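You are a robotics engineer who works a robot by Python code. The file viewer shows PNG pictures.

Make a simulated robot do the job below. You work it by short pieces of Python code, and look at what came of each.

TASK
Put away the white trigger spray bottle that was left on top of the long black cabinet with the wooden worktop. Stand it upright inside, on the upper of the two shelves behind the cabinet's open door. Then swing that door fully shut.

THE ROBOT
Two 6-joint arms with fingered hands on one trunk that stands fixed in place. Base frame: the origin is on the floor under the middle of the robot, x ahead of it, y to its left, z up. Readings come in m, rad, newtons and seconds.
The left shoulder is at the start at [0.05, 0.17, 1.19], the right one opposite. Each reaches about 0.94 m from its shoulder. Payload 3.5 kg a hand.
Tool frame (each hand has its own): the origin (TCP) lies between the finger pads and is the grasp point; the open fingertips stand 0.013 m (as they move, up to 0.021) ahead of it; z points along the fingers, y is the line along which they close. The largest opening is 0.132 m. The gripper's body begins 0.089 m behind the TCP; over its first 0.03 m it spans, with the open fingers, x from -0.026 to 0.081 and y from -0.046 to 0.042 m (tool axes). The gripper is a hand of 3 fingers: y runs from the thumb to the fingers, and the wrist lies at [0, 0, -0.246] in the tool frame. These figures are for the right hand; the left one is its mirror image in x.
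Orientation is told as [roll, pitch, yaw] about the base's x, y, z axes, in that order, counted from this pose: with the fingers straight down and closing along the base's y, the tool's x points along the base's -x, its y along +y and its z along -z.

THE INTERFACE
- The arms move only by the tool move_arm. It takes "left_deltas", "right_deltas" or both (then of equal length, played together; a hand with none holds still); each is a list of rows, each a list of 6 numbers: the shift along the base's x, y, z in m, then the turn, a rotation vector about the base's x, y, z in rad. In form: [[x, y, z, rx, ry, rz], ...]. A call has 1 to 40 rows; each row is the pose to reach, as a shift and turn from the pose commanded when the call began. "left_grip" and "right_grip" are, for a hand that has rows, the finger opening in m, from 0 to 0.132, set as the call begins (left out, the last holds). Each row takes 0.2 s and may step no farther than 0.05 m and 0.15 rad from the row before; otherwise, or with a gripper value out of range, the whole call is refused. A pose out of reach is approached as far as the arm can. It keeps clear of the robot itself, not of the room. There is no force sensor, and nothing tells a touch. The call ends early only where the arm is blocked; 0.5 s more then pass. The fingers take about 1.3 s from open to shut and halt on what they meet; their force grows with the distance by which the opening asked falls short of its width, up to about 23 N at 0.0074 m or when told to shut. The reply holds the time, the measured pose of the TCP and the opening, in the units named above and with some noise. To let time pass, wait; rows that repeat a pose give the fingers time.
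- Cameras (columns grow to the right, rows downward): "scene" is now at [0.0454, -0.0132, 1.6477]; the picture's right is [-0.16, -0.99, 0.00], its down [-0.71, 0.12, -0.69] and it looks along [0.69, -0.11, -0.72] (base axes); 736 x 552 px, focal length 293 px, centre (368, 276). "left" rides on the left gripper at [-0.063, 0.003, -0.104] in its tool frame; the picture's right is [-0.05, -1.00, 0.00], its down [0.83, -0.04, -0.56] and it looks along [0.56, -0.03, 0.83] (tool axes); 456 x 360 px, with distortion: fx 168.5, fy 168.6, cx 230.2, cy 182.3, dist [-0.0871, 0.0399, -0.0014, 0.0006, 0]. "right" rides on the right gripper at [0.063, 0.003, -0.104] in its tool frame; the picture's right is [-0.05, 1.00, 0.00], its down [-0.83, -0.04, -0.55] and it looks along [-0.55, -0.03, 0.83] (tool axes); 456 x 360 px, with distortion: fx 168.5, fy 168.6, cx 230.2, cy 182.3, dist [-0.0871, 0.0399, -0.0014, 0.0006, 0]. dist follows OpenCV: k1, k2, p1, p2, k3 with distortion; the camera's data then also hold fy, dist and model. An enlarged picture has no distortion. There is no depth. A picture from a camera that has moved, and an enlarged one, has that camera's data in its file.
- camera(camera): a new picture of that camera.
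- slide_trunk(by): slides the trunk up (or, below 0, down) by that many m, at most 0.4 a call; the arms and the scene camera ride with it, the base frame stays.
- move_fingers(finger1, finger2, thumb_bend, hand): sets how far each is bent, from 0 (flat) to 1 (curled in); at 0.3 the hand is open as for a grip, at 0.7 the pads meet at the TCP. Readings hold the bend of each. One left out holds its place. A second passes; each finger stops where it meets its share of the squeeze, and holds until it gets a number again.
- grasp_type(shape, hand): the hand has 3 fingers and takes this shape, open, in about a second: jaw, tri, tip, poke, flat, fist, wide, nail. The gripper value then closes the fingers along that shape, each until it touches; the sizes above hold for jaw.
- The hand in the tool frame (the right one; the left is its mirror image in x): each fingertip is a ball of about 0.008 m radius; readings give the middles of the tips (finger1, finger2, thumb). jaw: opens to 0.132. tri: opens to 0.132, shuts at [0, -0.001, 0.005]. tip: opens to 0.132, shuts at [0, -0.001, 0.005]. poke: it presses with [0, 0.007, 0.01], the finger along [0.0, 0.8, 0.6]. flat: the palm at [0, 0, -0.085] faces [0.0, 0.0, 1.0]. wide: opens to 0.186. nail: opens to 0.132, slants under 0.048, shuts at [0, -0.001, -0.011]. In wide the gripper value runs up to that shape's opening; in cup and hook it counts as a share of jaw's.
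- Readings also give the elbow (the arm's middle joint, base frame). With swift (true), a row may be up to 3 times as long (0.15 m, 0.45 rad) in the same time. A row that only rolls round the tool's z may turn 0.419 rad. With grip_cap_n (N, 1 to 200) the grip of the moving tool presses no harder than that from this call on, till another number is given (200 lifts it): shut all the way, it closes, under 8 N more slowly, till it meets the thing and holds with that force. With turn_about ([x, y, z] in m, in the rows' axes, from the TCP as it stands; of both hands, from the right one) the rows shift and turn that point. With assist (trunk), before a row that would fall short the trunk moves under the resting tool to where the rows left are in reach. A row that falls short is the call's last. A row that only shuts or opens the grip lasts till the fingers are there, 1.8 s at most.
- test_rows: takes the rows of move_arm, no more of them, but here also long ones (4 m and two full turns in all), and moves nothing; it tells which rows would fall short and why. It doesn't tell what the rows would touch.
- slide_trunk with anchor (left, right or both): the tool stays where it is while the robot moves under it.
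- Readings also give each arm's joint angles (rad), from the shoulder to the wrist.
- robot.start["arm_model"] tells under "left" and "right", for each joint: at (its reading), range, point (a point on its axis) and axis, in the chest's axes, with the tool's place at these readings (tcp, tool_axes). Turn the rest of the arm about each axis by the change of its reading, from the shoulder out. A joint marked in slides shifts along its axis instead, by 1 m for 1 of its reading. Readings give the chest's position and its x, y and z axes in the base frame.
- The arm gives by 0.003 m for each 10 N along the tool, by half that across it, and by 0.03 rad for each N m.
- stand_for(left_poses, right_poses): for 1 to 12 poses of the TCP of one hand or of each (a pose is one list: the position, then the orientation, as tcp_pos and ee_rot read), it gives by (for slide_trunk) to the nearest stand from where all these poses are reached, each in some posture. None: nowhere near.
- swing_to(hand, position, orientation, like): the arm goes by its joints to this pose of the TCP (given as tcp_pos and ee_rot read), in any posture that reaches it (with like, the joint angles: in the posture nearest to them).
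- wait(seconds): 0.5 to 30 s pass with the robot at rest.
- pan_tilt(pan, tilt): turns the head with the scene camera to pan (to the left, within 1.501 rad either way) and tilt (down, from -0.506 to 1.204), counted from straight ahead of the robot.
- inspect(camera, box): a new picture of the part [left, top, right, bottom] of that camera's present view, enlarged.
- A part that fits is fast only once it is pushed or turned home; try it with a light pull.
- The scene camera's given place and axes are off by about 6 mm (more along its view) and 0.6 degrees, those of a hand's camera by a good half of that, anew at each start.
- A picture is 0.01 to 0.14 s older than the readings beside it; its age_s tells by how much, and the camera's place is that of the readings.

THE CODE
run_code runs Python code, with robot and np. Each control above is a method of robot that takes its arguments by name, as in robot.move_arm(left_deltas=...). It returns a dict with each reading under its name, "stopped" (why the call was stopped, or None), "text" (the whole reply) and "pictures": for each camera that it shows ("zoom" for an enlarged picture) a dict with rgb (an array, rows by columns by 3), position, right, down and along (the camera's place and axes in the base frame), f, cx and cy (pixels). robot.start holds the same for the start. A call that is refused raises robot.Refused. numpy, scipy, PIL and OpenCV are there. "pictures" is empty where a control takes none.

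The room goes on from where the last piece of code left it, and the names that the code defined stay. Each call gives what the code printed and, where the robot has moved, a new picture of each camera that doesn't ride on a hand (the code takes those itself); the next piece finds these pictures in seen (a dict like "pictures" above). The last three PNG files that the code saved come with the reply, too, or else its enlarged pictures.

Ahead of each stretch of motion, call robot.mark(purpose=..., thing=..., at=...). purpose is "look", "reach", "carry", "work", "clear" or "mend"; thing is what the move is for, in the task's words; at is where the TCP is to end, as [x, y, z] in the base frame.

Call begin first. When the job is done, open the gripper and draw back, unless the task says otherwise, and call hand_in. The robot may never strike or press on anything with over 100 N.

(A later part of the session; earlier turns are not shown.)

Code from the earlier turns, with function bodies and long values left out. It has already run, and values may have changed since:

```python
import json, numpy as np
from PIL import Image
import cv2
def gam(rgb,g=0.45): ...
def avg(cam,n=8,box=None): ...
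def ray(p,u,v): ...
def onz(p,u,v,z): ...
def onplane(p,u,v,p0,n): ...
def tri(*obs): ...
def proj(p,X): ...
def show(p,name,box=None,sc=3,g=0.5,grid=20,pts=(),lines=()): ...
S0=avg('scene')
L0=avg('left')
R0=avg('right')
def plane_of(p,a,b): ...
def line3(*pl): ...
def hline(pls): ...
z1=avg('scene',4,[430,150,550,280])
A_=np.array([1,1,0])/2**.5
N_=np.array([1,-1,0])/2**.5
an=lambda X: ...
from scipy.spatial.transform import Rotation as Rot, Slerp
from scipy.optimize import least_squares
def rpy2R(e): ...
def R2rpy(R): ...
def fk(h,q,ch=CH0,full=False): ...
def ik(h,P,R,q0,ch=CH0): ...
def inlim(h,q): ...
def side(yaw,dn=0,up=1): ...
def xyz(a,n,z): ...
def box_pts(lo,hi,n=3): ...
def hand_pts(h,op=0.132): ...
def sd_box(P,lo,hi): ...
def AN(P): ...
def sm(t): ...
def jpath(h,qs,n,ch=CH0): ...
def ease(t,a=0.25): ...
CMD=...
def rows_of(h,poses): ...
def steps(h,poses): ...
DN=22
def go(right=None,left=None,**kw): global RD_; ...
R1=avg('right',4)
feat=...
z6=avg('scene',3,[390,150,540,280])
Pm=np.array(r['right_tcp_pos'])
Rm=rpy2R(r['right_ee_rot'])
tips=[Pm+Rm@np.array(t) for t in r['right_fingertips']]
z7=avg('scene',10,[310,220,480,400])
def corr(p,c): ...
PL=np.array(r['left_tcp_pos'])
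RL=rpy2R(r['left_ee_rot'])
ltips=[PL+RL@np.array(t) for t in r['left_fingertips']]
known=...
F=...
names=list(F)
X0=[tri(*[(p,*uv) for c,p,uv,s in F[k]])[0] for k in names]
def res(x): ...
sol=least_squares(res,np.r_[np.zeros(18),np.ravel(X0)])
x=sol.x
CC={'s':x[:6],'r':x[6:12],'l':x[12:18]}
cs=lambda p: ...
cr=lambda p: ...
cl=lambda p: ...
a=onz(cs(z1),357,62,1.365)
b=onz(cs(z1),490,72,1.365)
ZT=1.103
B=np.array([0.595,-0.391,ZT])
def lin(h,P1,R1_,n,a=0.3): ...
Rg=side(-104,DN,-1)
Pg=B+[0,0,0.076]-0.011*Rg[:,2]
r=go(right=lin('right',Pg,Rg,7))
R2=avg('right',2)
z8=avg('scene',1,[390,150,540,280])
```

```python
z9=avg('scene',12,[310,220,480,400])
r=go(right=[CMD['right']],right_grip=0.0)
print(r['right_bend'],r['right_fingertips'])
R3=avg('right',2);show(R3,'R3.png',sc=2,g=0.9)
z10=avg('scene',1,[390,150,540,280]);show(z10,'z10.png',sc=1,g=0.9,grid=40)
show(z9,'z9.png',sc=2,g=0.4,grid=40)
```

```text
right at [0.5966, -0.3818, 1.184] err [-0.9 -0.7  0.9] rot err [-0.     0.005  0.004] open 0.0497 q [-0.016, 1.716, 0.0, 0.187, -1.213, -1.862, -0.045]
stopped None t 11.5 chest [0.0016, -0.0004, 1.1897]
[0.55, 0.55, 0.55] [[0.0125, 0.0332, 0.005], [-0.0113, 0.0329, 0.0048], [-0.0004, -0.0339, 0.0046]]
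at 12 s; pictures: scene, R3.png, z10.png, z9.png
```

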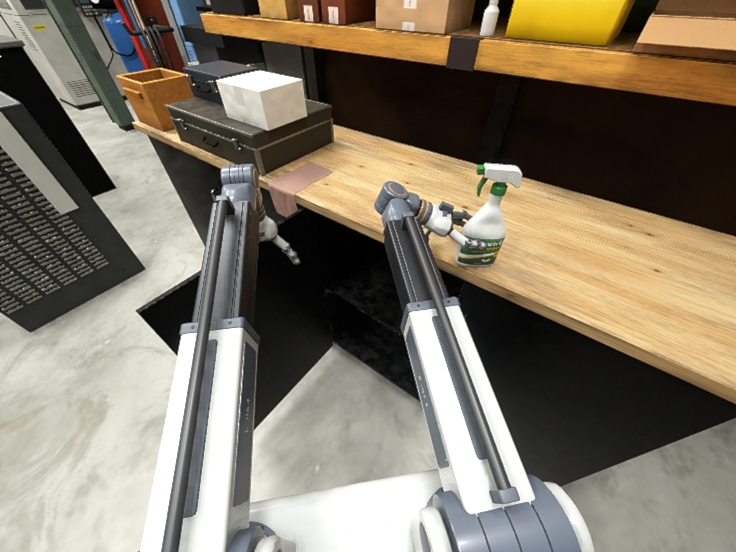

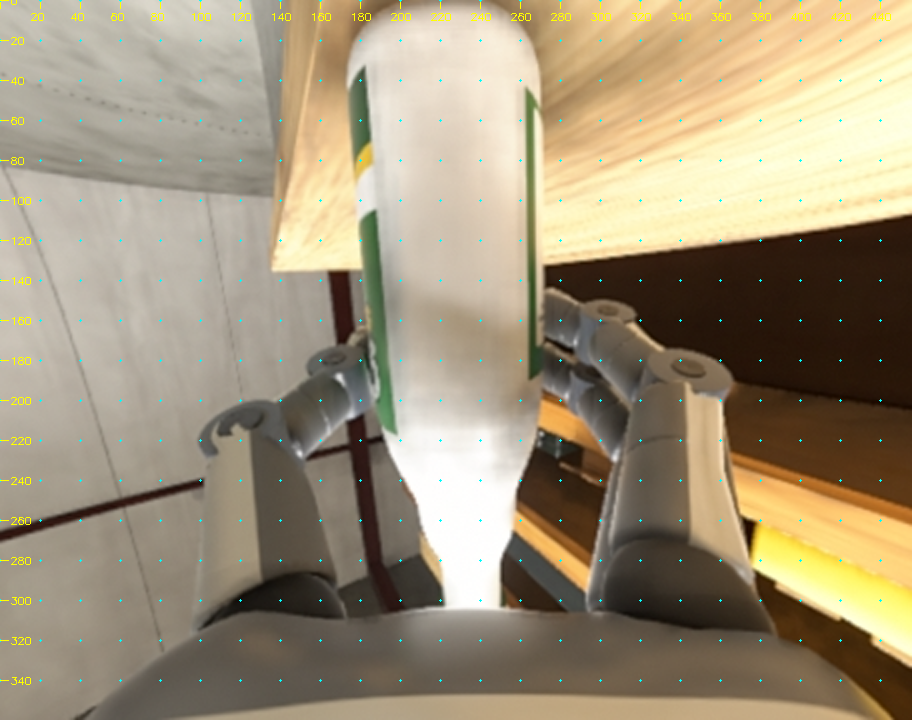

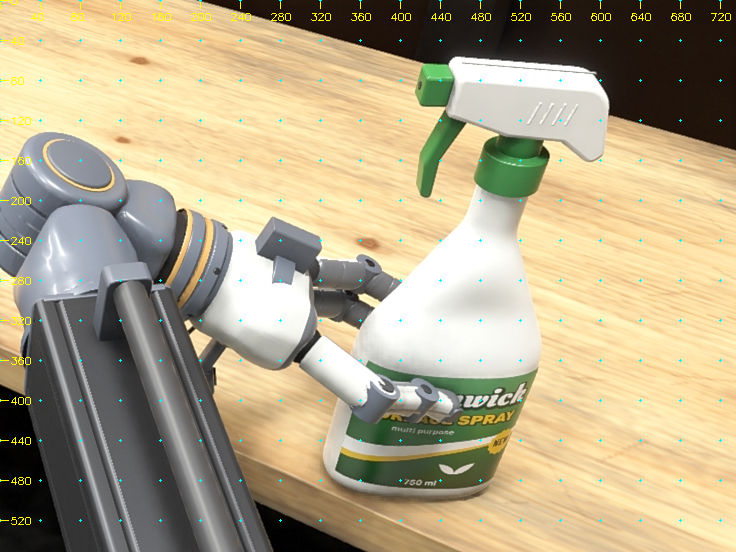

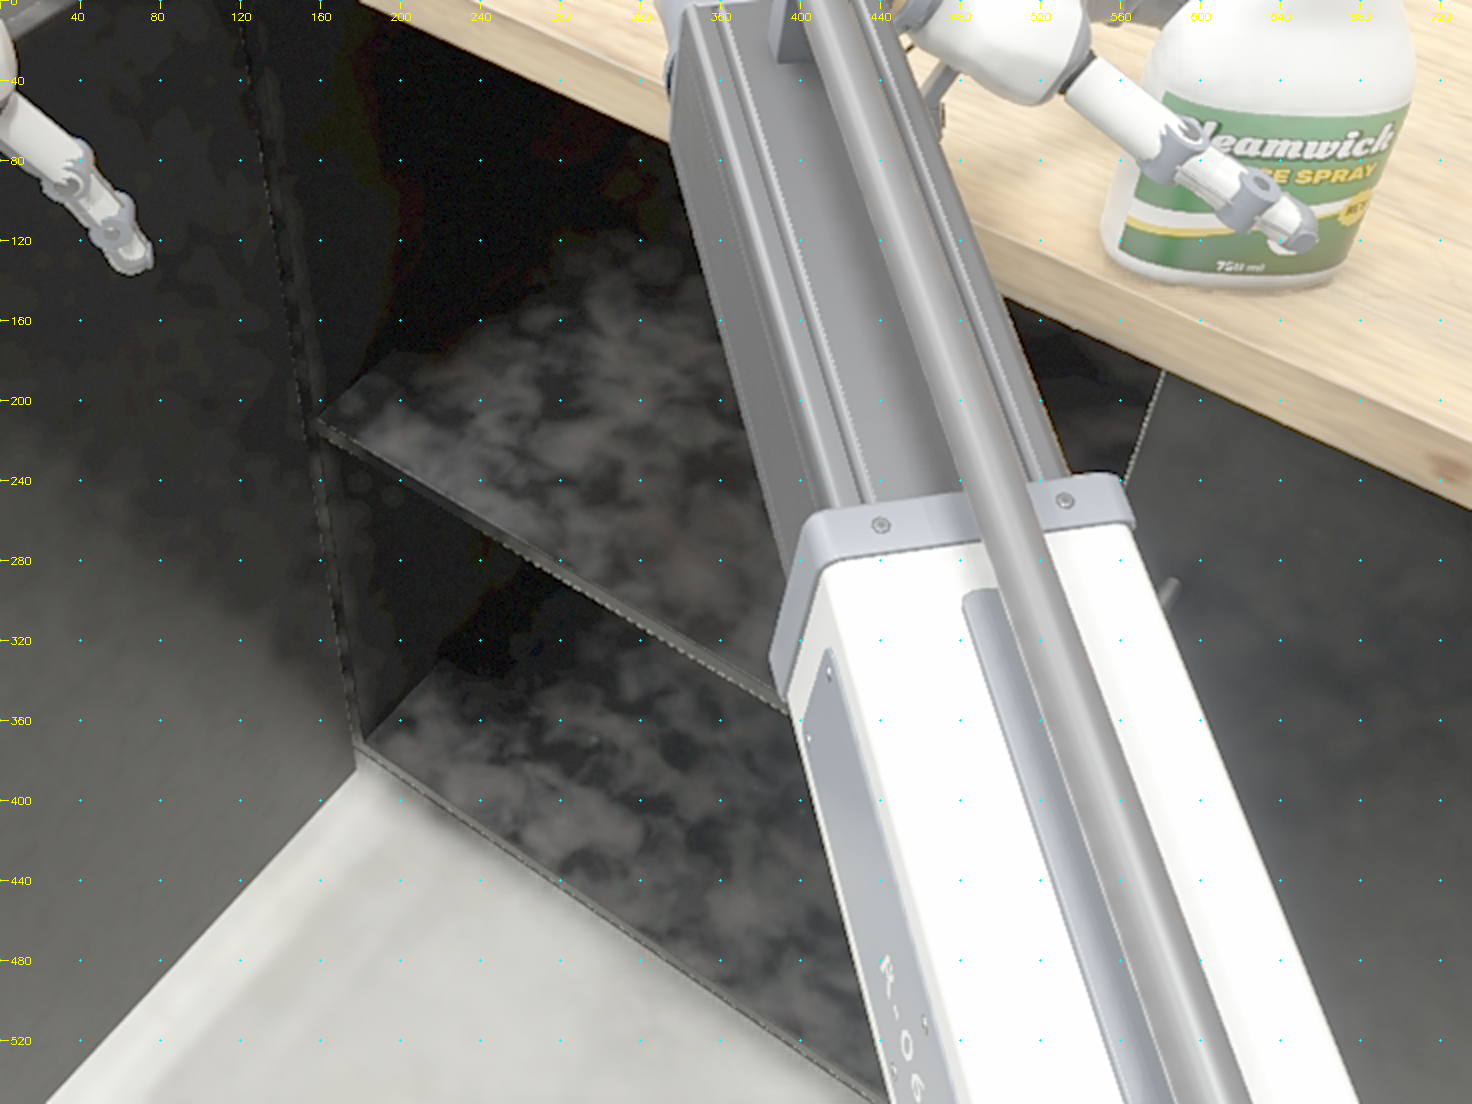

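```python
from scipy.special import comb
def bez(ctrl,n,a=0.25):
    ctrl=np.array(ctrl,float);k=len(ctrl)-1;t=np.linspace(0,1,400)
    C=sum(comb(k,i)*(t**i*(1-t)**(k-i))[:,None]*ctrl[i] for i in range(k+1))
    s=np.r_[0,np.cumsum(np.linalg.norm(np.diff(C[:,:3],axis=0),axis=1))];s/=s[-1]
    return [np.array([np.interp(ease((i+1)/n,a),s,C[:,j]) for j in range(C.shape[1])]) for i in range(n)]
GR_P=np.array(r['right_tcp_pos']);GR_R=rpy2R(r['right_ee_rot'])
P1=xyz(0.25,0.525,1.215)
ctrl=[np.r_[Pg,-104],np.r_[Pg+[0,0,0.05],-104],np.r_[Pg+[0,0.01,0.05],-102],np.r_[P1+[0,0,0.012],-66],np.r_[P1,-64]]
poses=[(c[:3],side(c[3],DN,-1)) for c in bez(ctrl,14)]
q=np.array(r['right_joint angles']);ok=True
for P,R in poses:
    q=ik('right',P,R,q);ok&=inlim('right',q);print(an(P),q)
print(steps('right',poses),ok)
if ok:
    robot.mark(purpose='carry',thing='white trigger spray bottle',at=[float(v) for v in xyz(0.32,0.83,0.66)])
    r=go(right=poses)
    R4=avg('right',2);show(R4,'R4.png',sc=2,g=0.7)
    z11=avg('scene',1,[330,150,500,290]);show(z11,'z11.png',sc=1,g=0.9,grid=40)
```

```text
[0.153 0.692 1.186] [-0.018  1.716  0.     0.189 -1.212 -1.867 -0.04 ]
[0.153 0.692 1.195] [-0.019  1.731  0.     0.19  -1.216 -1.872 -0.054]
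[0.156 0.688 1.21 ] [-0.027  1.755  0.     0.188 -1.223 -1.874 -0.08 ]
[0.164 0.674 1.221] [-0.059  1.779  0.     0.175 -1.227 -1.86  -0.113]
[0.175 0.657 1.226] [-0.101  1.794  0.     0.157 -1.228 -1.837 -0.137]
[0.185 0.638 1.227] [-0.145  1.804  0.     0.139 -1.226 -1.813 -0.157]
[0.196 0.62  1.228] [-0.189  1.812  0.     0.121 -1.223 -1.789 -0.176]
[0.206 0.602 1.227] [-0.234  1.82   0.     0.103 -1.22  -1.764 -0.193]
[0.217 0.583 1.226] [-0.28   1.826  0.     0.086 -1.215 -1.74  -0.209]
[0.227 0.565 1.224] [-0.326  1.831  0.     0.07  -1.21  -1.715 -0.224]
[0.237 0.547 1.222] [-0.371  1.835  0.     0.054 -1.204 -1.69  -0.238]
[0.245 0.534 1.22 ] [-0.404  1.836  0.     0.043 -1.199 -1.669 -0.247]
[0.249 0.527 1.217] [-0.423  1.835  0.     0.035 -1.195 -1.653 -0.252]
[0.25  0.525 1.215] [-0.427  1.832  0.     0.032 -1.193 -1.644 -0.252]
(np.float64(0.021167825142264396), 0.07586129303107363) True
right at [0.5473, -0.1954, 1.2174] err [-0.7 -0.9  2.4] rot err [ 0.003  0.003 -0.005] open 0.049 q [-0.426, 1.841, 0.0, 0.031, -1.19, -1.651, -0.262]
stopped None t 14.6 chest [0.0019, -0.0003, 1.1897]
at 15 s; pictures: scene, R4.png, z11.png
```

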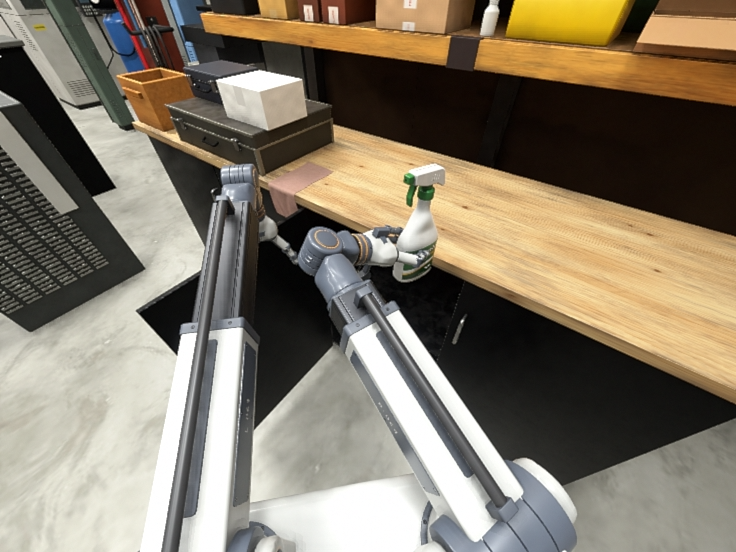

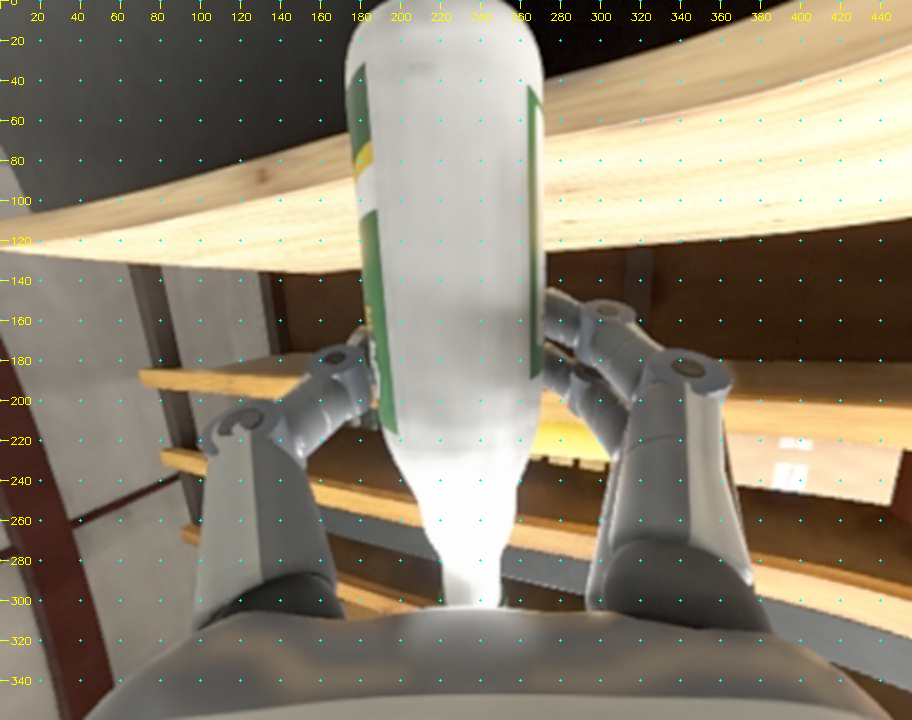

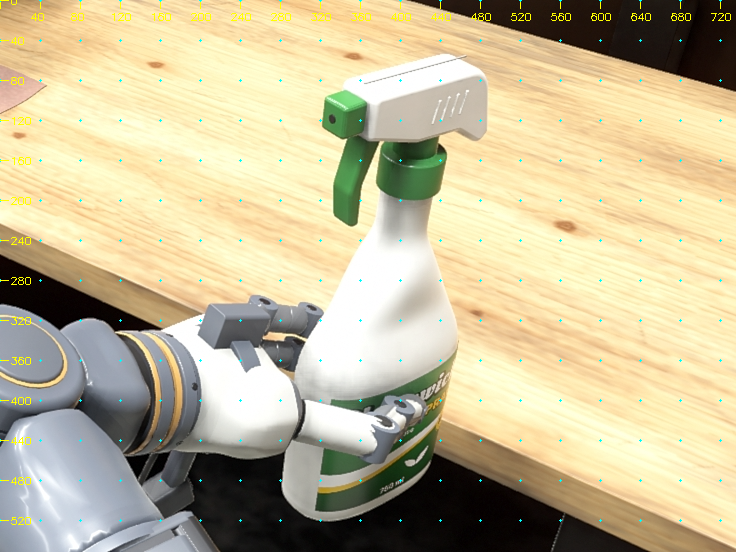

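```python
robot.mark(purpose='carry',thing='white trigger spray bottle',at=[float(v) for v in CMD['right'][0]+[0,0,-0.4]])
ch_before=np.array(r['chest position'])
r=robot.slide_trunk(by=-0.4);print(r['text'])
dz=r['chest position'][2]-ch_before[2]
for h in CMD: CMD[h]=(CMD[h][0]+[0,0,dz],CMD[h][1])
print(CMD['right'][0],CMD['left'][0])
```

```text
t: 20.5
left_tcp_pos: [0.6838, 0.1709, 0.6889]
left_ee_rot: [0.001, 0.002, -0.001]
left_opening: 0.1319
left_shape: jaw
left_bend: [0.3, 0.3, 0.3]
left_fingertips: [[-0.0116, 0.0748, 0.0053], [0.0117, 0.0744, 0.0053], [-0.0005, -0.0751, 0.0038]]
left_joint angles: [0.0, 1.794, 0.0, 0.229, 0.0, -1.796, 1.571]
left_elbow: [0.5834, 0.171, 0.9141]
right_tcp_pos: [0.5474, -0.1957, 0.818]
right_ee_rot: [-0.009, -1.189, -1.105]
right_opening: 0.049
right_shape: jaw
right_bend: [0.55, 0.55, 0.55]
right_fingertips: [[0.0125, 0.0332, 0.005], [-0.0113, 0.0329, 0.0048], [-0.0004, -0.0339, 0.0046]]
right_joint angles: [-0.428, 1.834, 0.0, 0.03, -1.194, -1.644, -0.257]
right_elbow: [0.359, -0.0315, 0.8852]
trunk travel left (down, up): [-0.275, 0.435]
chest position: [0.0015, 0.0003, 0.7919]
chest axes: [[1.0, 0.0, -0.0014], [0.0, 1.0, 0.0], [0.0014, 0.0, 1.0]]
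head pan, tilt: [-0.161, 0.803]
[ 0.548 -0.194  0.817] [0.685 0.171 0.69 ]
at 20 s; pictures: scene
```

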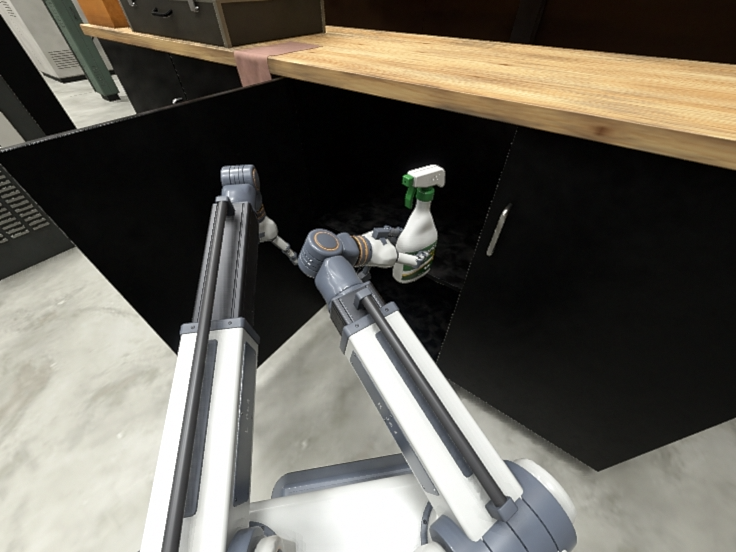

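```python
S2=avg('scene',10);R5=avg('right',8);L5=avg('left',6)
z12=avg('scene',12,[290,110,490,330])
show(S2,'S2.png',sc=2,g=0.5);show(R5,'R5.png',sc=3,g=0.5);show(z12,'z12.png',sc=2,g=0.4,grid=40)
```

```text
at 20 s; pictures: S2.png, R5.png, z12.png
```

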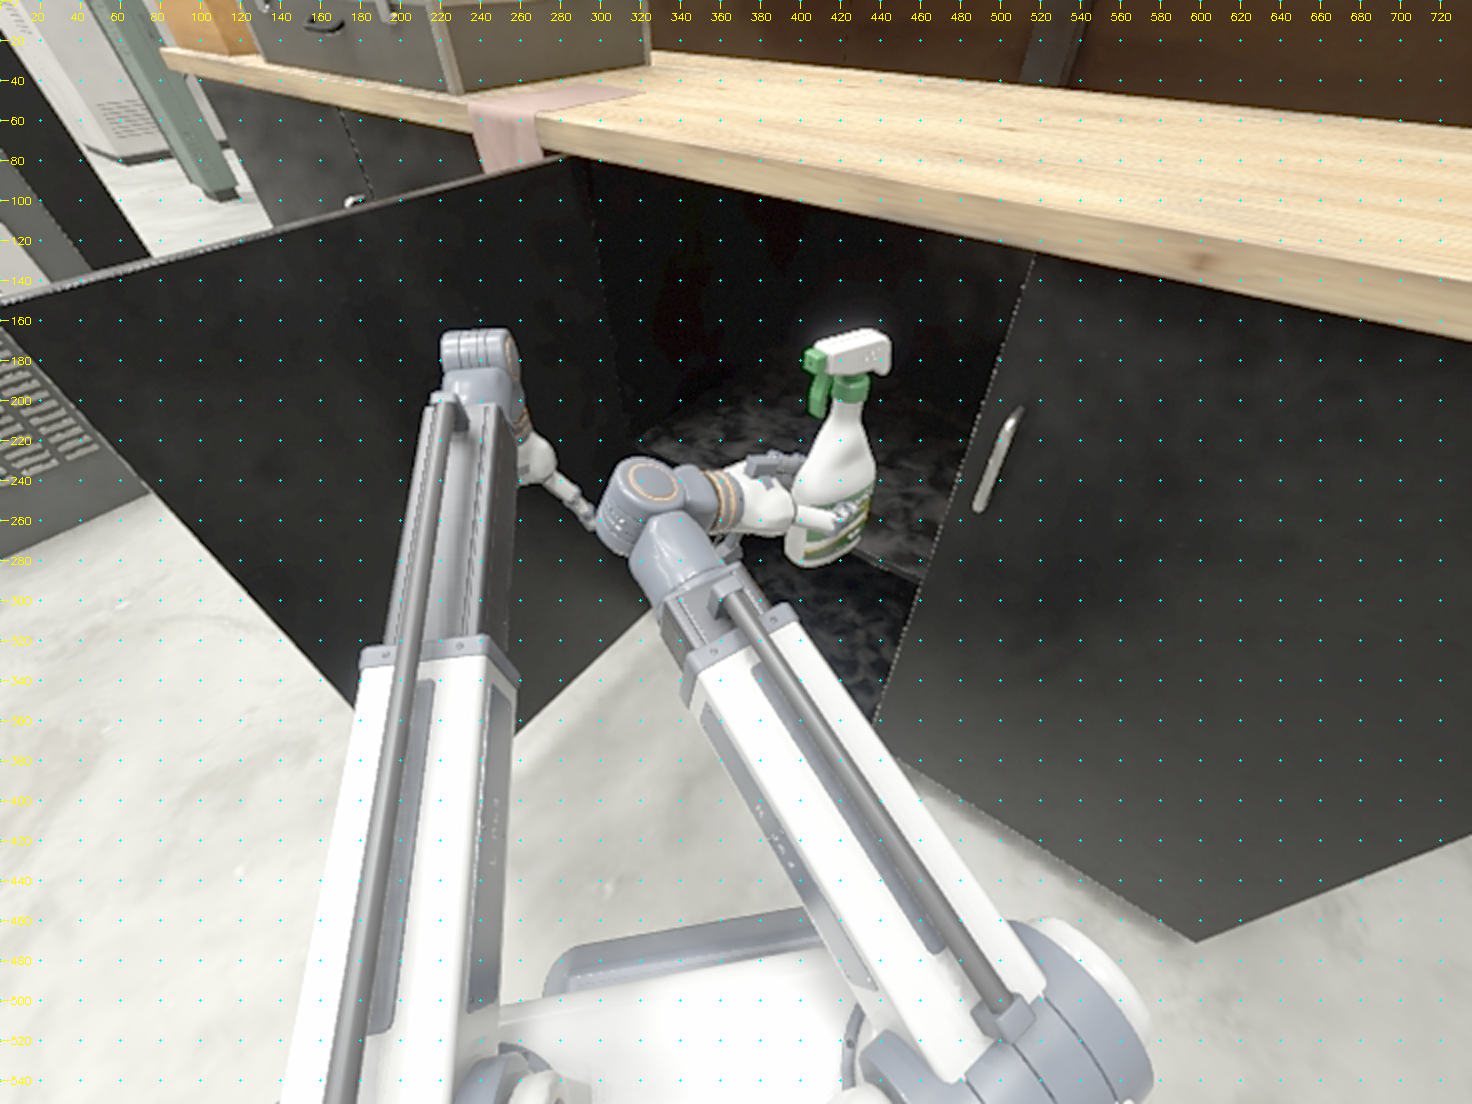

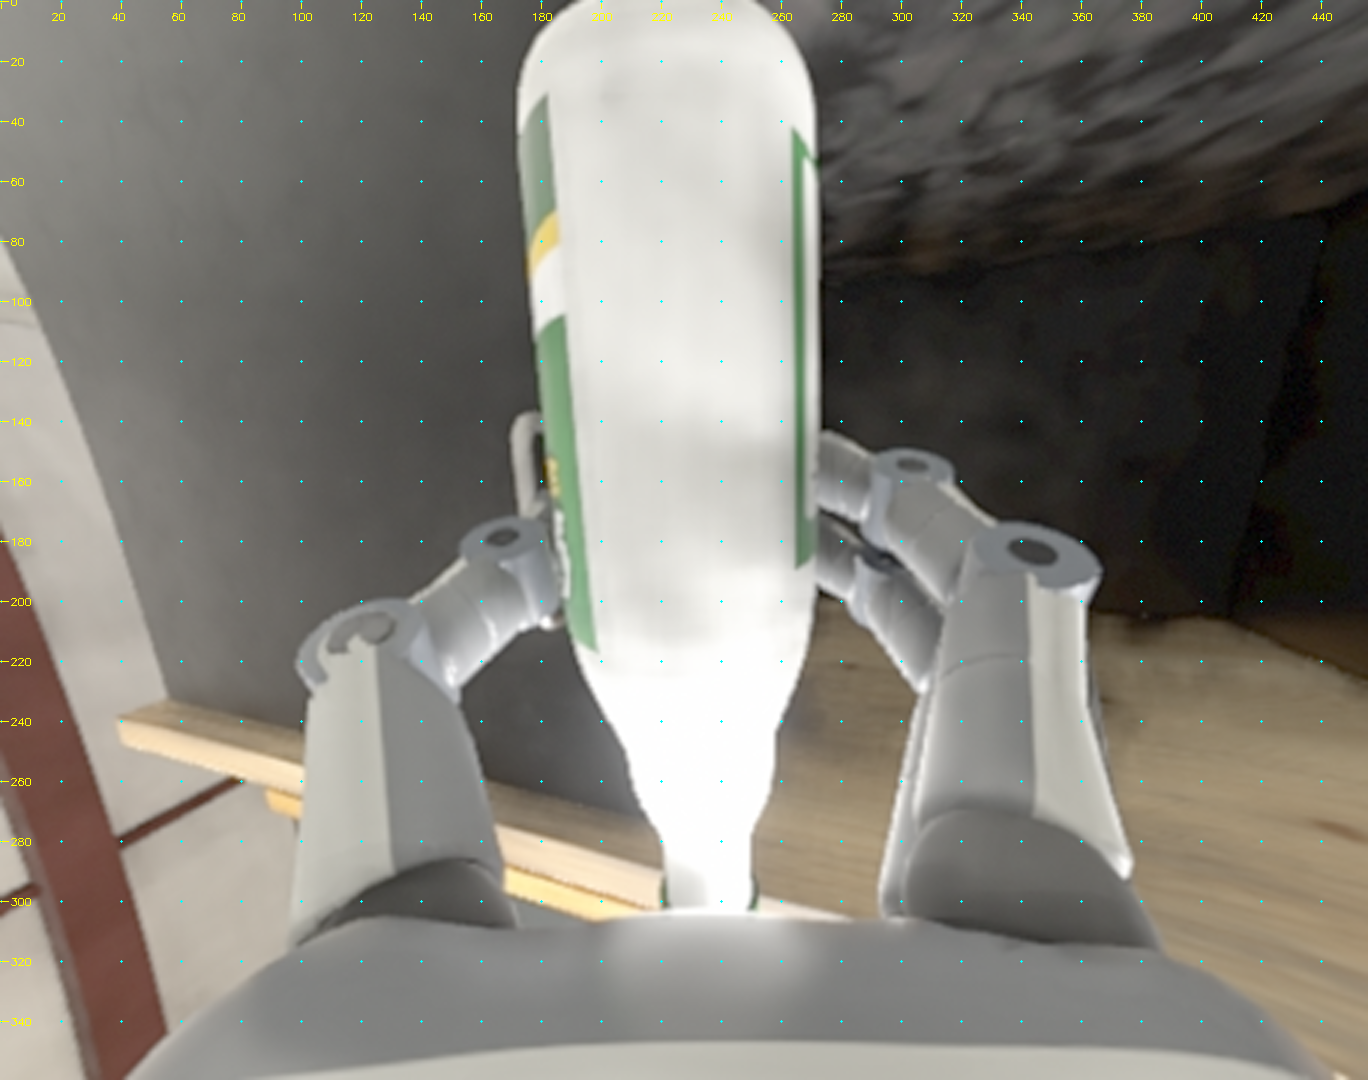

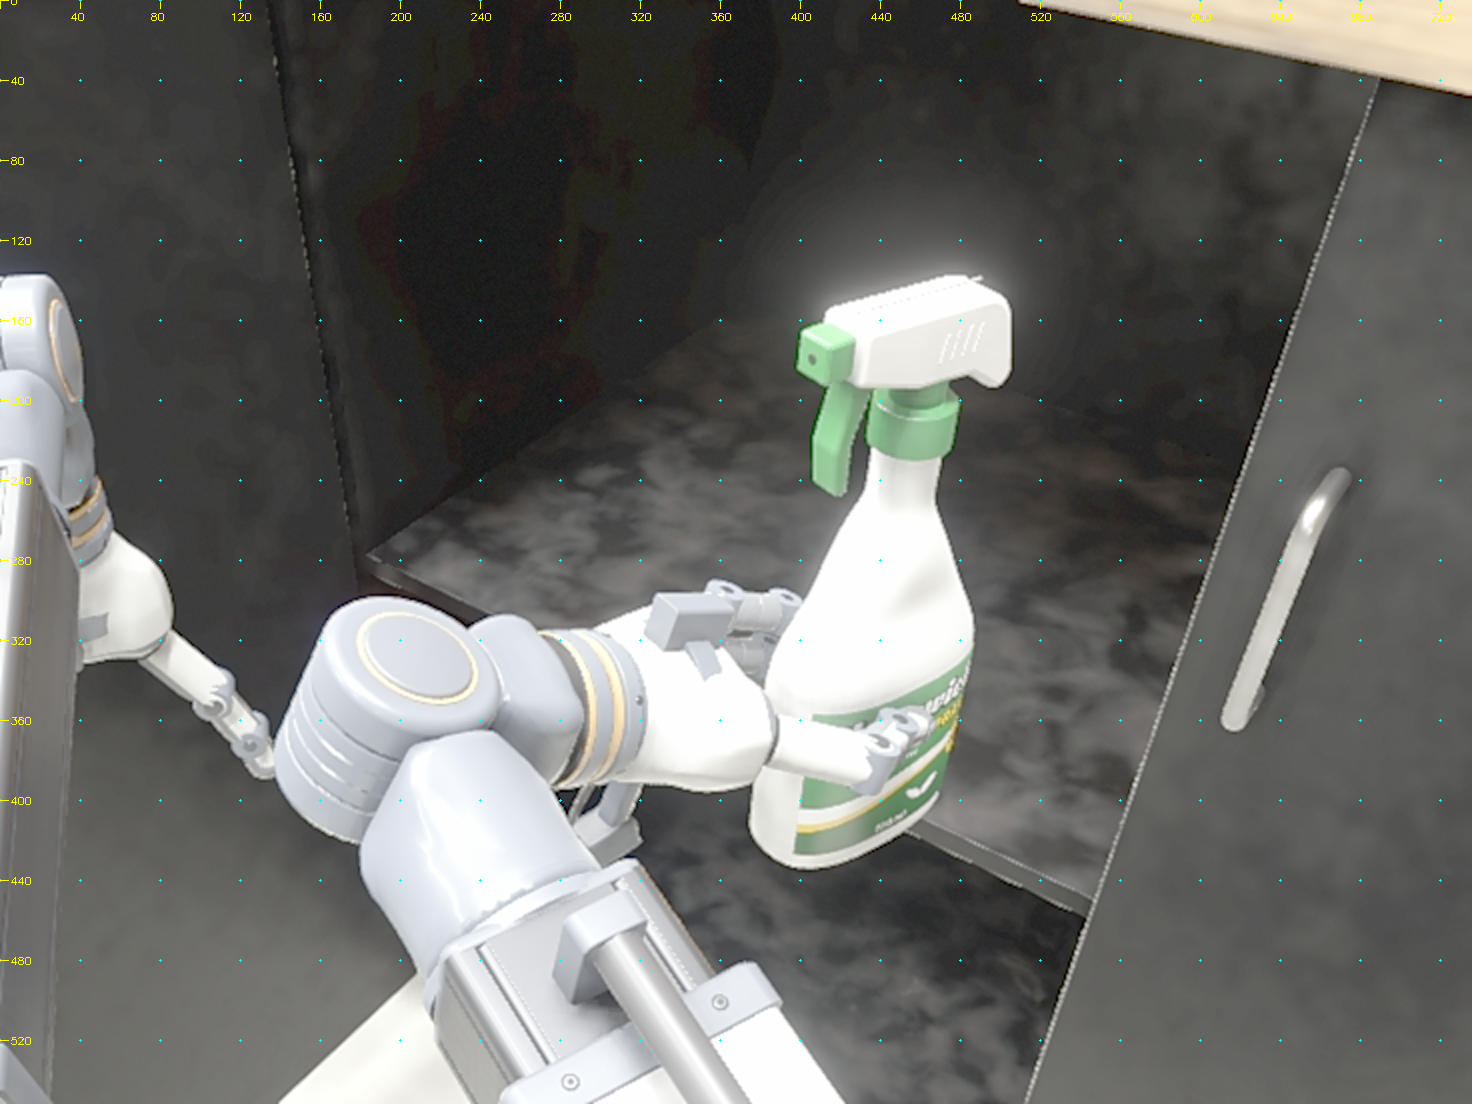

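```python
X,e=tri((cs(z9),157,210),(cs(z12),183,278));print('corner',X,an(X),e)
X,d=line3(plane_of(cs(z9),(157,210),(392,347)),plane_of(cs(z12),(183,278),(548,452)));print(X,d,[an(X+d*t) for t in np.linspace(-1,1,9)])
X,e=tri((cs(z7),585,293),(cs(z12),671,239));print('handle top',an(X),e)
def ortho(p,z,ar=(0.2,0.72),nr=(0.72,1.0),res=0.002,g=0.45):
    a,n=np.meshgrid(np.arange(ar[1],ar[0],-res),np.arange(nr[1],nr[0],-res))
    Pw=a.reshape(-1,1)*A_+n.reshape(-1,1)*N_+[0,0,z]
    uv=proj(p,Pw).astype(np.float32)
    im=(255*(p['rgb'].mean(2)/255)**g).astype(np.float32)
    return cv2.remap(im,uv[:,0].reshape(a.shape),uv[:,1].reshape(a.shape),cv2.INTER_LINEAR)
def hp(im): return cv2.GaussianBlur(im,(0,0),1.5)-cv2.GaussianBlur(im,(0,0),10)
for z in np.arange(0.55,0.62,0.005):
    a=hp(ortho(cs(z9),z,(0.5,0.68),(0.74,0.92)));b=hp(ortho(cs(z12),z,(0.48,0.70),(0.72,0.94)))
    m=cv2.matchTemplate(b,a,cv2.TM_CCOEFF_NORMED);i=np.unravel_index(m.argmax(),m.shape)
    print(round(z,3),round(float(m.max()),2),np.array(i)-10)
Image.fromarray(np.clip(np.vstack([ortho(p,0.585,(0.1,0.8),(0.65,1.1)) for p in (cs(z9),cs(z12),cr(R5),cr(R0))])*2,0,255).astype(np.uint8)).save('o.png')
```

```text
corner [1.033 0.039 0.576] [0.758 0.703 0.576] [0.0001, 0.0001]
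[ 0.507 -0.508  0.556] [-0.693 -0.72  -0.026] [array([0.999, 0.699, 0.582]), array([0.749, 0.703, 0.576]), array([0.499, 0.708, 0.569]), array([0.249, 0.713, 0.563]), array([-0.001,  0.718,  0.556]), array([-0.251,  0.722,  0.55 ]), array([-0.501,  0.727,  0.543]), array([-0.751,  0.732,  0.537]), array([-1.   ,  0.737,  0.53 ])]
handle top [0.106 0.675 0.903] [0.0006, 0.0006]
0.55 0.25 [-6 -6]
0.555 0.26 [-5 -5]
0.56 0.28 [-4 -4]
0.565 0.3 [-3 -4]
0.57 0.32 [-2 -3]
0.575 0.34 [-1 -2]
0.58 0.35 [ 0 -1]
0.585 0.36 [ 1 -1]
0.59 0.37 [2 0]
0.595 0.38 [3 1]
0.6 0.38 [4 2]
0.605 0.39 [5 3]
0.61 0.4 [6 3]
0.615 0.41 [8 4]
at 20 s; pictures: o.png
```

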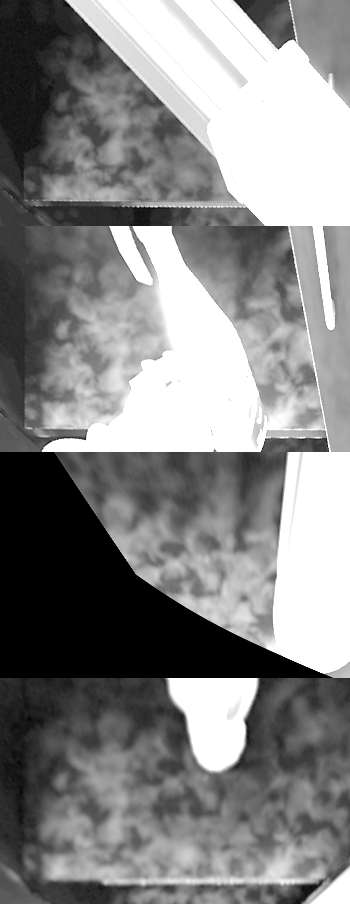

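```python
def match(p1,p2,zs,ar,nr,m=0.03):
    for z in zs:
        a=hp(ortho(p1,z,(ar[0]-0.02,ar[1]+0.02),(nr[0]-0.02,nr[1]+0.02)))[10:-10,10:-10];b=hp(ortho(p2,z,(ar[0]-m,ar[1]+m),(nr[0]-m,nr[1]+m)))
        mm=cv2.matchTemplate(np.clip(b,-6,6),np.clip(a,-6,6),cv2.TM_CCOEFF_NORMED);i=np.unravel_index(mm.argmax(),mm.shape)
        print(round(z,3),round(float(mm.max()),2),(np.array(i)-round(m/0.002))*2)
zs=np.arange(0.56,0.605,0.005)
print('R5-R0');match(cr(R5),cr(R0),zs,(0.27,0.43),(0.80,0.90))
print('R5-z12');match(cr(R5),cs(z12),zs,(0.22,0.31),(0.78,0.92))
print('z9-R0');match(cs(z9),cr(R0),zs,(0.52,0.68),(0.74,0.88))
print('z12-R0');match(cs(z12),cr(R0),zs,(0.54,0.68),(0.76,0.90))
CH=np.array(r['chest position'])
HB=GR_P[2]-ZT;print('tcp over base',HB)
ZS=0.58
P0=CMD['right'][0];P2=xyz(0.335,0.825,ZS+HB+0.03)
ctrl=[np.r_[P0,-64],np.r_[xyz(0.29,0.57,0.75),-60],np.r_[xyz(0.33,0.68,0.70),-56],np.r_[P2,-55]]
poses=[(c[:3],side(c[3],DN,-1)) for c in bez(ctrl,15)]
q=np.array(r['right_joint angles']);ok=True
HPc=hand_pts('right',0.09)
for P,R in poses:
    q=ik('right',P,R,q,CH);ok&=inlim('right',q);W=AN(HPc@R.T+P)
    print(an(P),q,'shelf %.3f rdoor %.3f'%(sd_box(W,[-0.5,0.70,0.55],[0.76,1.2,ZS]).min(),sd_box(W,[-0.5,0.65,0.05],[0.135,0.71,1.07]).min()))
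print(steps('right',poses),ok,robot.test_rows(right_deltas=rows_of('right',poses))['text'])
```

```text
R5-R0
0.56 0.83 [18  8]
0.565 0.87 [12  6]
0.57 0.91 [6 4]
0.575 0.94 [0 2]
0.58 0.9 [-6  0]
0.585 0.78 [-12  -2]
0.59 0.65 [-18  -4]
0.595 0.48 [-24  -8]
0.6 0.29 [-30 -10]
R5-z12
0.56 0.27 [10 -4]
0.565 0.26 [ 4 -2]
0.57 0.26 [-2  0]
0.575 0.25 [0 2]
0.58 0.17 [0 4]
0.585 0.16 [30  2]
0.59 0.17 [-14 -30]
0.595 0.2 [-20 -30]
0.6 0.24 [-26 -30]
z9-R0
0.56 0.97 [4 4]
0.565 0.98 [4 4]
0.57 0.98 [2 2]
0.575 0.98 [2 2]
0.58 0.98 [2 0]
0.585 0.97 [2 0]
0.59 0.97 [ 2 -2]
0.595 0.97 [ 0 -4]
0.6 0.97 [ 0 -4]
z12-R0
0.56 0.68 [12 12]
0.565 0.72 [10 10]
0.57 0.77 [6 6]
0.575 0.81 [4 4]
0.58 0.85 [2 2]
0.585 0.88 [-2 -2]
0.59 0.9 [-4 -4]
0.595 0.91 [-6 -8]
0.6 0.93 [-10 -10]
tcp over base 0.08099999999999996
[0.252 0.527 0.814] [-0.423  1.825  0.     0.033 -1.19  -1.635 -0.248] shelf 0.250 rdoor 0.127
[0.257 0.534 0.805] [-0.413  1.803  0.     0.036 -1.185 -1.609 -0.235] shelf 0.239 rdoor 0.122
[0.266 0.546 0.791] [-0.394  1.769  0.     0.042 -1.177 -1.565 -0.216] shelf 0.221 rdoor 0.115
[0.277 0.566 0.774] [-0.363  1.727  0.     0.053 -1.169 -1.503 -0.197] shelf 0.196 rdoor 0.105
[0.288 0.59  0.757] [-0.327  1.688  0.     0.066 -1.163 -1.436 -0.183] shelf 0.170 rdoor 0.099
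[0.298 0.615 0.743] [-0.288  1.655  0.     0.081 -1.158 -1.372 -0.175] shelf 0.146 rdoor 0.098
[0.307 0.642 0.73 ] [-0.248  1.629  0.     0.098 -1.155 -1.31  -0.173] shelf 0.125 rdoor 0.104
[0.315 0.671 0.72 ] [-0.208  1.607  0.     0.115 -1.152 -1.252 -0.175] shelf 0.110 rdoor 0.112
[0.321 0.7   0.711] [-0.169  1.59   0.     0.134 -1.149 -1.198 -0.181] shelf 0.101 rdoor 0.119
[0.326 0.729 0.704] [-0.13   1.577  0.     0.154 -1.145 -1.148 -0.19 ] shelf 0.094 rdoor 0.129
[0.33  0.76  0.698] [-0.092  1.567  0.     0.174 -1.14  -1.103 -0.201] shelf 0.087 rdoor 0.138
[0.333 0.788 0.694] [-0.059  1.561  0.     0.194 -1.134 -1.064 -0.214] shelf 0.072 rdoor 0.148
[0.334 0.809 0.692] [-0.035  1.558  0.     0.208 -1.129 -1.038 -0.224] shelf 0.067 rdoor 0.158
[0.335 0.821 0.691] [-0.021  1.557  0.     0.216 -1.126 -1.023 -0.23 ] shelf 0.066 rdoor 0.163
[0.335 0.825 0.691] [-0.016  1.556  0.     0.219 -1.125 -1.018 -0.233] shelf 0.066 rdoor 0.165
(np.float64(0.03102942328020204), 0.019823456114276074) True every row is in reach
right fingertips at the last pose, as now bent (base frame): [[0.847, -0.329, 0.677], [0.852, -0.336, 0.7], [0.794, -0.37, 0.689]]
at 20 s; pictures: scene
```

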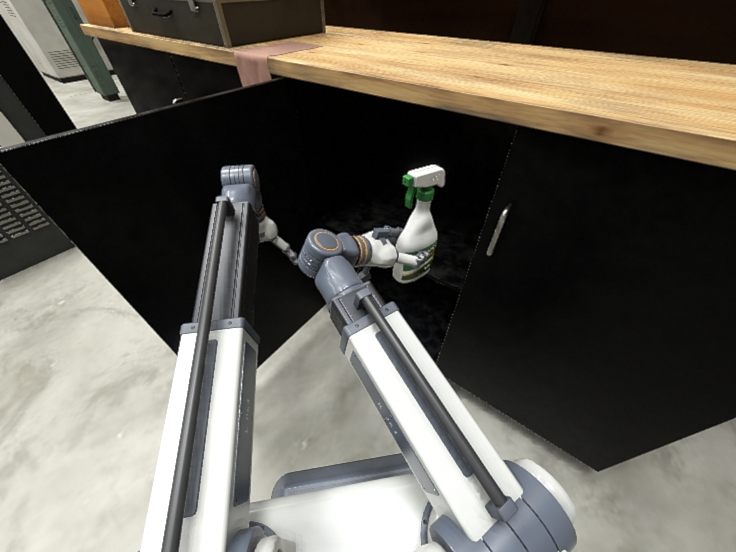

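```python
ZS=0.577
P2=xyz(0.335,0.825,ZS+HB+0.022)
ctrl=[np.r_[P0,-64],np.r_[xyz(0.29,0.57,0.75),-60],np.r_[xyz(0.33,0.70,0.705),-56],np.r_[P2,-55]]
poses=[(c[:3],side(c[3],DN,-1)) for c in bez(ctrl,15)]
robot.mark(purpose='carry',thing='white trigger spray bottle',at=[float(v) for v in xyz(0.335,0.825,ZS+HB)])
r=go(right=poses)
R6=avg('right',6);z13=avg('scene',4,[330,130,490,290])
show(R6,'R6.png',sc=3,g=0.5);show(z13,'z13.png',sc=2,g=0.5,grid=40)
```

```text
right at [0.8193, -0.3473, 0.6796] err [-0.9 -0.8 -0.4] rot err [ 0.001 -0.002 -0.001] open 0.0489 q [-0.016, 1.541, 0.0, 0.216, -1.134, -1.009, -0.213]
stopped None t 24.4 chest [0.0019, 0.0001, 0.7919]
at 24 s; pictures: scene, R6.png, z13.png
```

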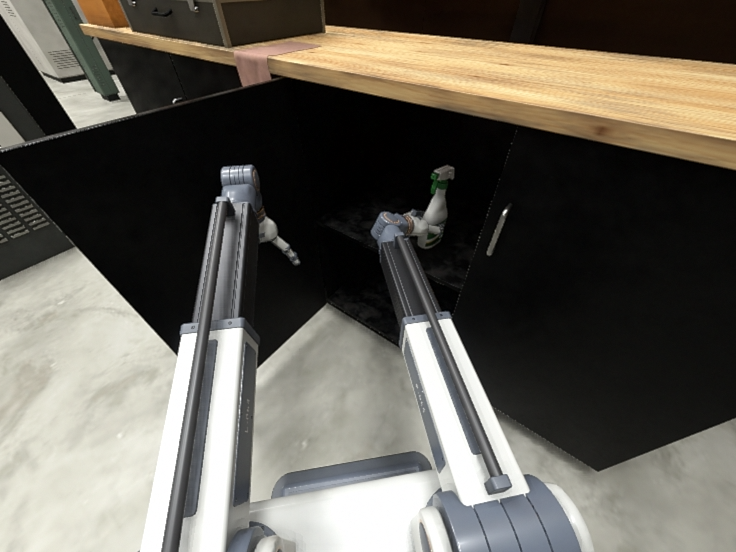

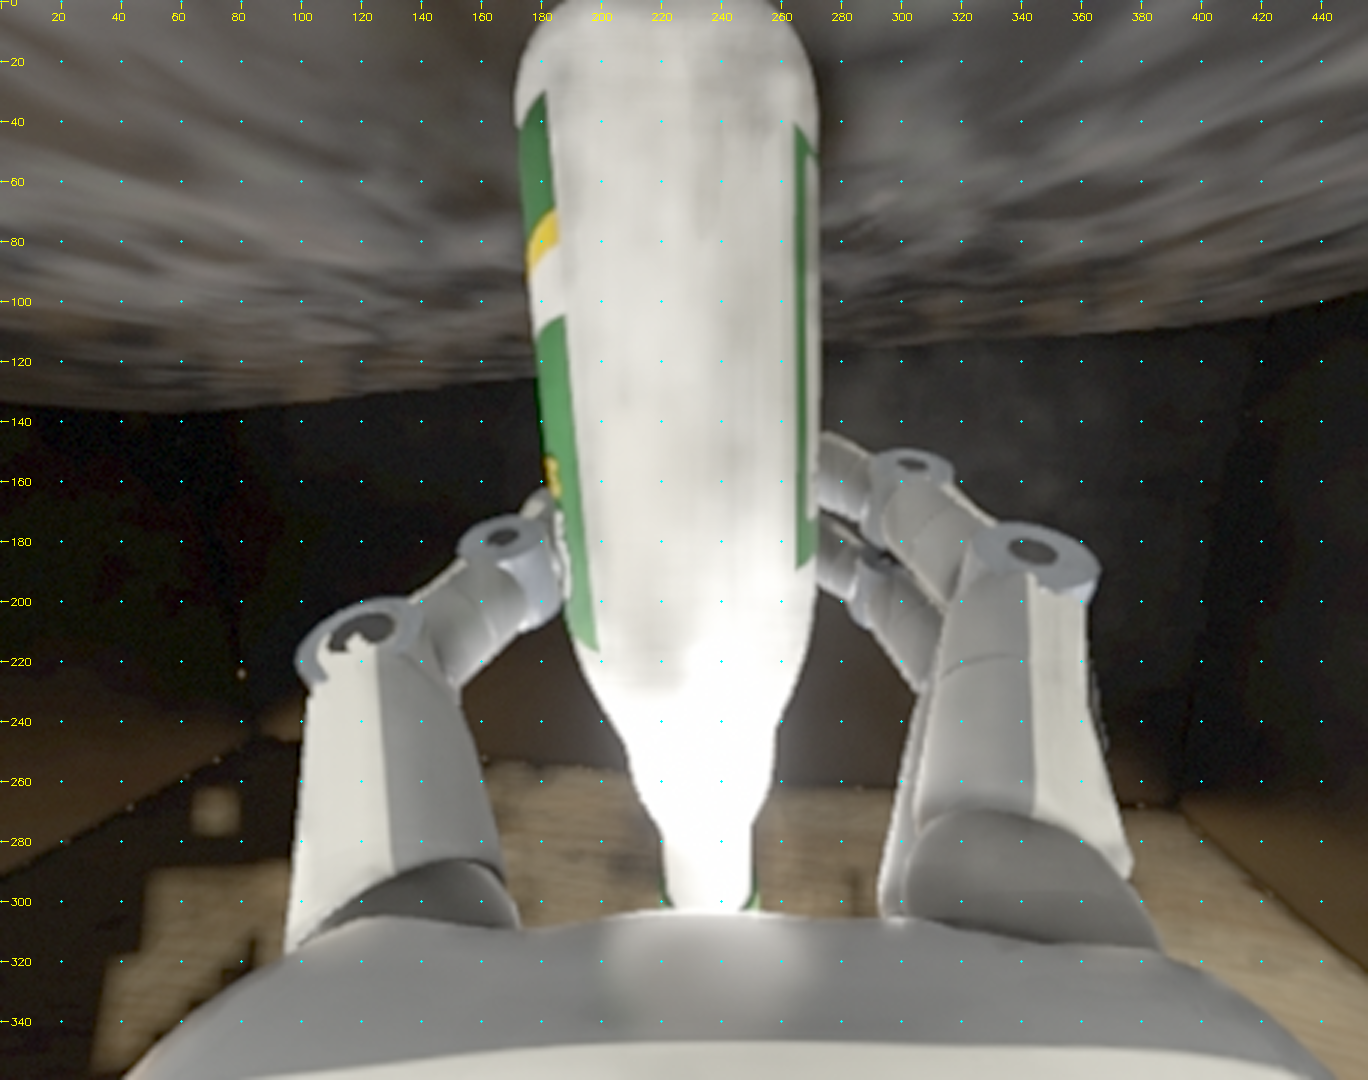

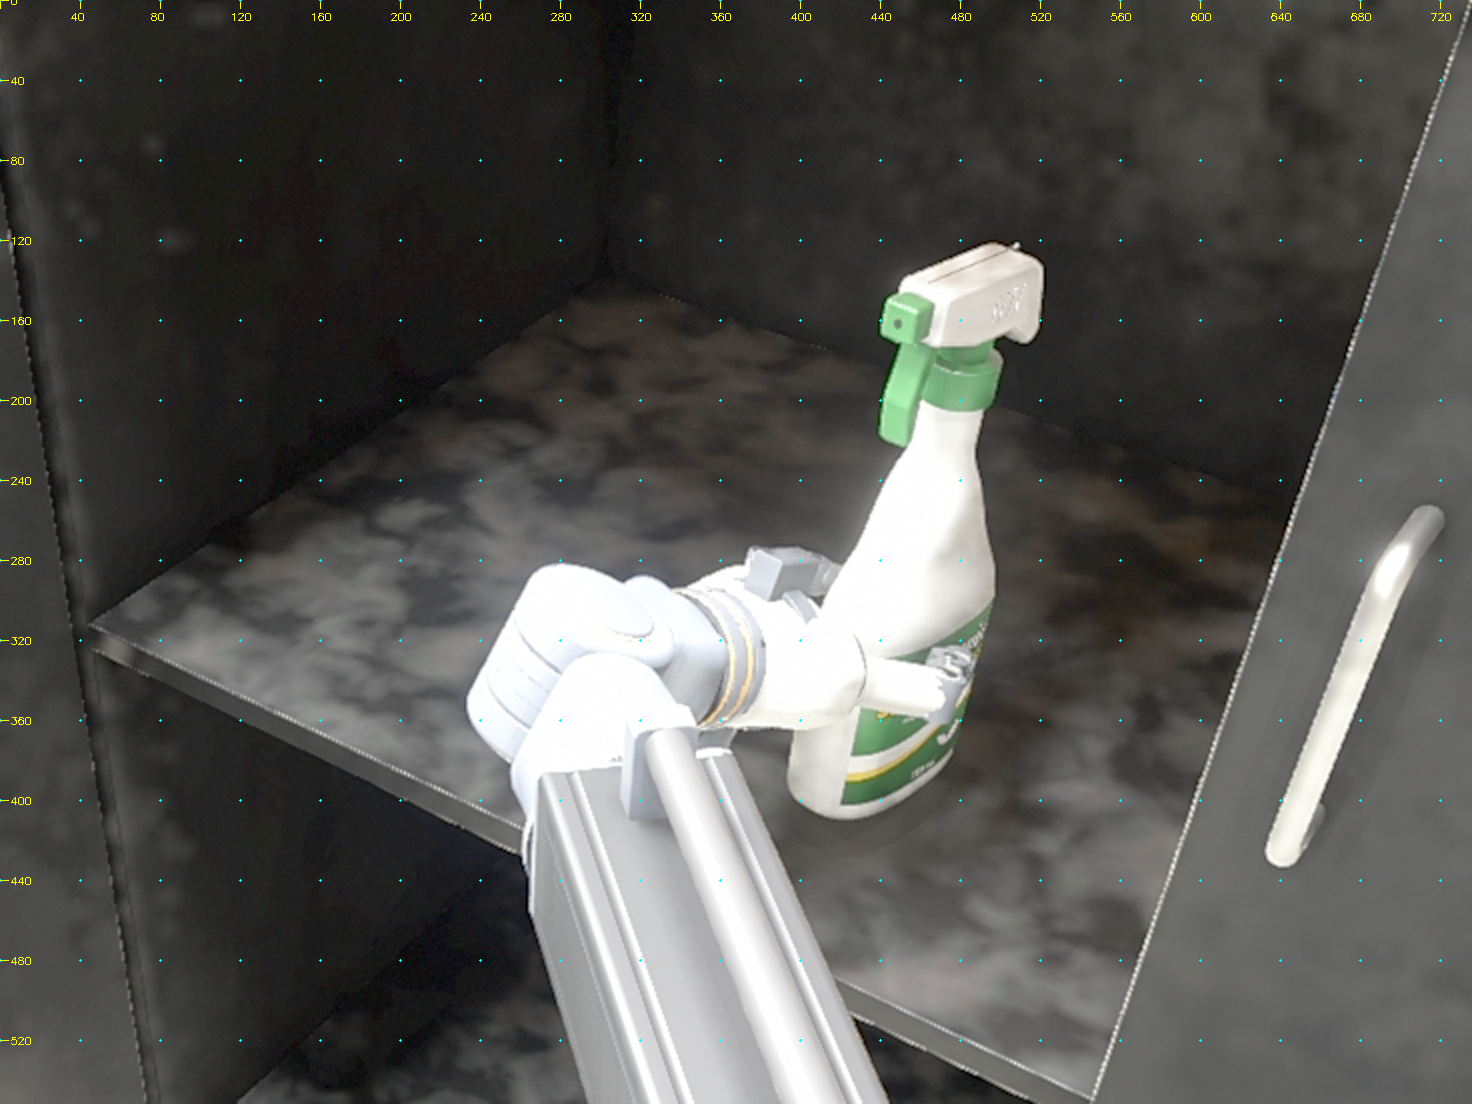

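```python
zs=np.arange(0.568,0.588,0.002)
print('R6-R0');match(cr(R6),cr(R0),zs,(0.41,0.48),(0.83,0.91))
print('R6-R5');match(cr(R6),cr(R5),zs,(0.41,0.48),(0.83,0.91))
print('R6-z13');match(cr(R6),cs(z13),zs,(0.20,0.26),(0.81,0.87))
# bottle geometry in the tool frame from the same hand camera, R1 and R2
for nm,a,b in (('BL',(210,46),(185,34)),('TL',(215.5,146),(200,217)),('BR',(251.5,52),(264.5,44.5)),('TR',(254,131),(266,189.5))):
    print(nm,tri((cr(R1),*a),(cr(R2),*b)))
```

```text
R6-R0
0.568 0.36 [-8  4]
0.57 0.39 [-6  4]
0.572 0.43 [-4  4]
0.574 0.48 [-4  4]
0.576 0.52 [-4  2]
0.578 0.56 [-4  2]
0.58 0.6 [-6  0]
0.582 0.63 [-10  -2]
0.584 0.66 [-14  -4]
0.586 0.65 [-16  -4]
0.588 0.6 [-18  -4]
R6-R5
0.568 0.65 [ 18 -30]
0.57 0.65 [ 18 -30]
0.572 0.67 [ 18 -30]
0.574 0.69 [ 18 -30]
0.576 0.7 [ 20 -30]
0.578 0.69 [ 20 -30]
0.58 0.68 [ 20 -30]
0.582 0.66 [ 18 -30]
0.584 0.63 [ 20 -30]
0.586 0.58 [ 20 -30]
0.588 0.56 [ 0 -2]
R6-z13
0.568 0.67 [  6 -16]
0.57 0.7 [  4 -14]
0.572 0.75 [  2 -10]
0.574 0.81 [ 2 -6]
0.576 0.88 [ 0 -4]
0.578 0.92 [-2  0]
0.58 0.93 [-2  4]
0.582 0.95 [-4  8]
0.584 0.94 [-4 12]
0.586 0.93 [-6 16]
0.588 0.91 [-8 20]
BL (array([ 0.587, -0.349,  1.108]), [0.0002, 0.0002])
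TL (array([ 0.591, -0.339,  1.2  ]), [0.0013, 0.0013])
BR (array([ 0.627, -0.326,  1.131]), [0.0004, 0.0004])
TR (array([ 0.626, -0.35 ,  1.187]), [0.0005, 0.0005])
at 24 s; pictures: none, as the robot has not moved
```

```python
P3=xyz(0.335,0.825,0.657)
r=go(right=lin('right',P3,CMD['right'][1],5,0.4))
R7=avg('right',3);z14=avg('scene',3,[390,190,470,270])
show(R7,'R7.png',sc=3,g=0.5);show(z14,'z14.png',sc=1,g=0.5,grid=40)
```

```text
right at [0.8199, -0.3467, 0.6635] err [-0.3 -0.2  6.5] rot err [-0.007 -0.006 -0.001] open 0.0489 q [-0.017, 1.51, 0.0, 0.218, -1.162, -0.997, -0.176]
stopped None t 25.7 chest [0.0011, 0.0004, 0.7922]
at 26 s; pictures: scene, R7.png, z14.png
```

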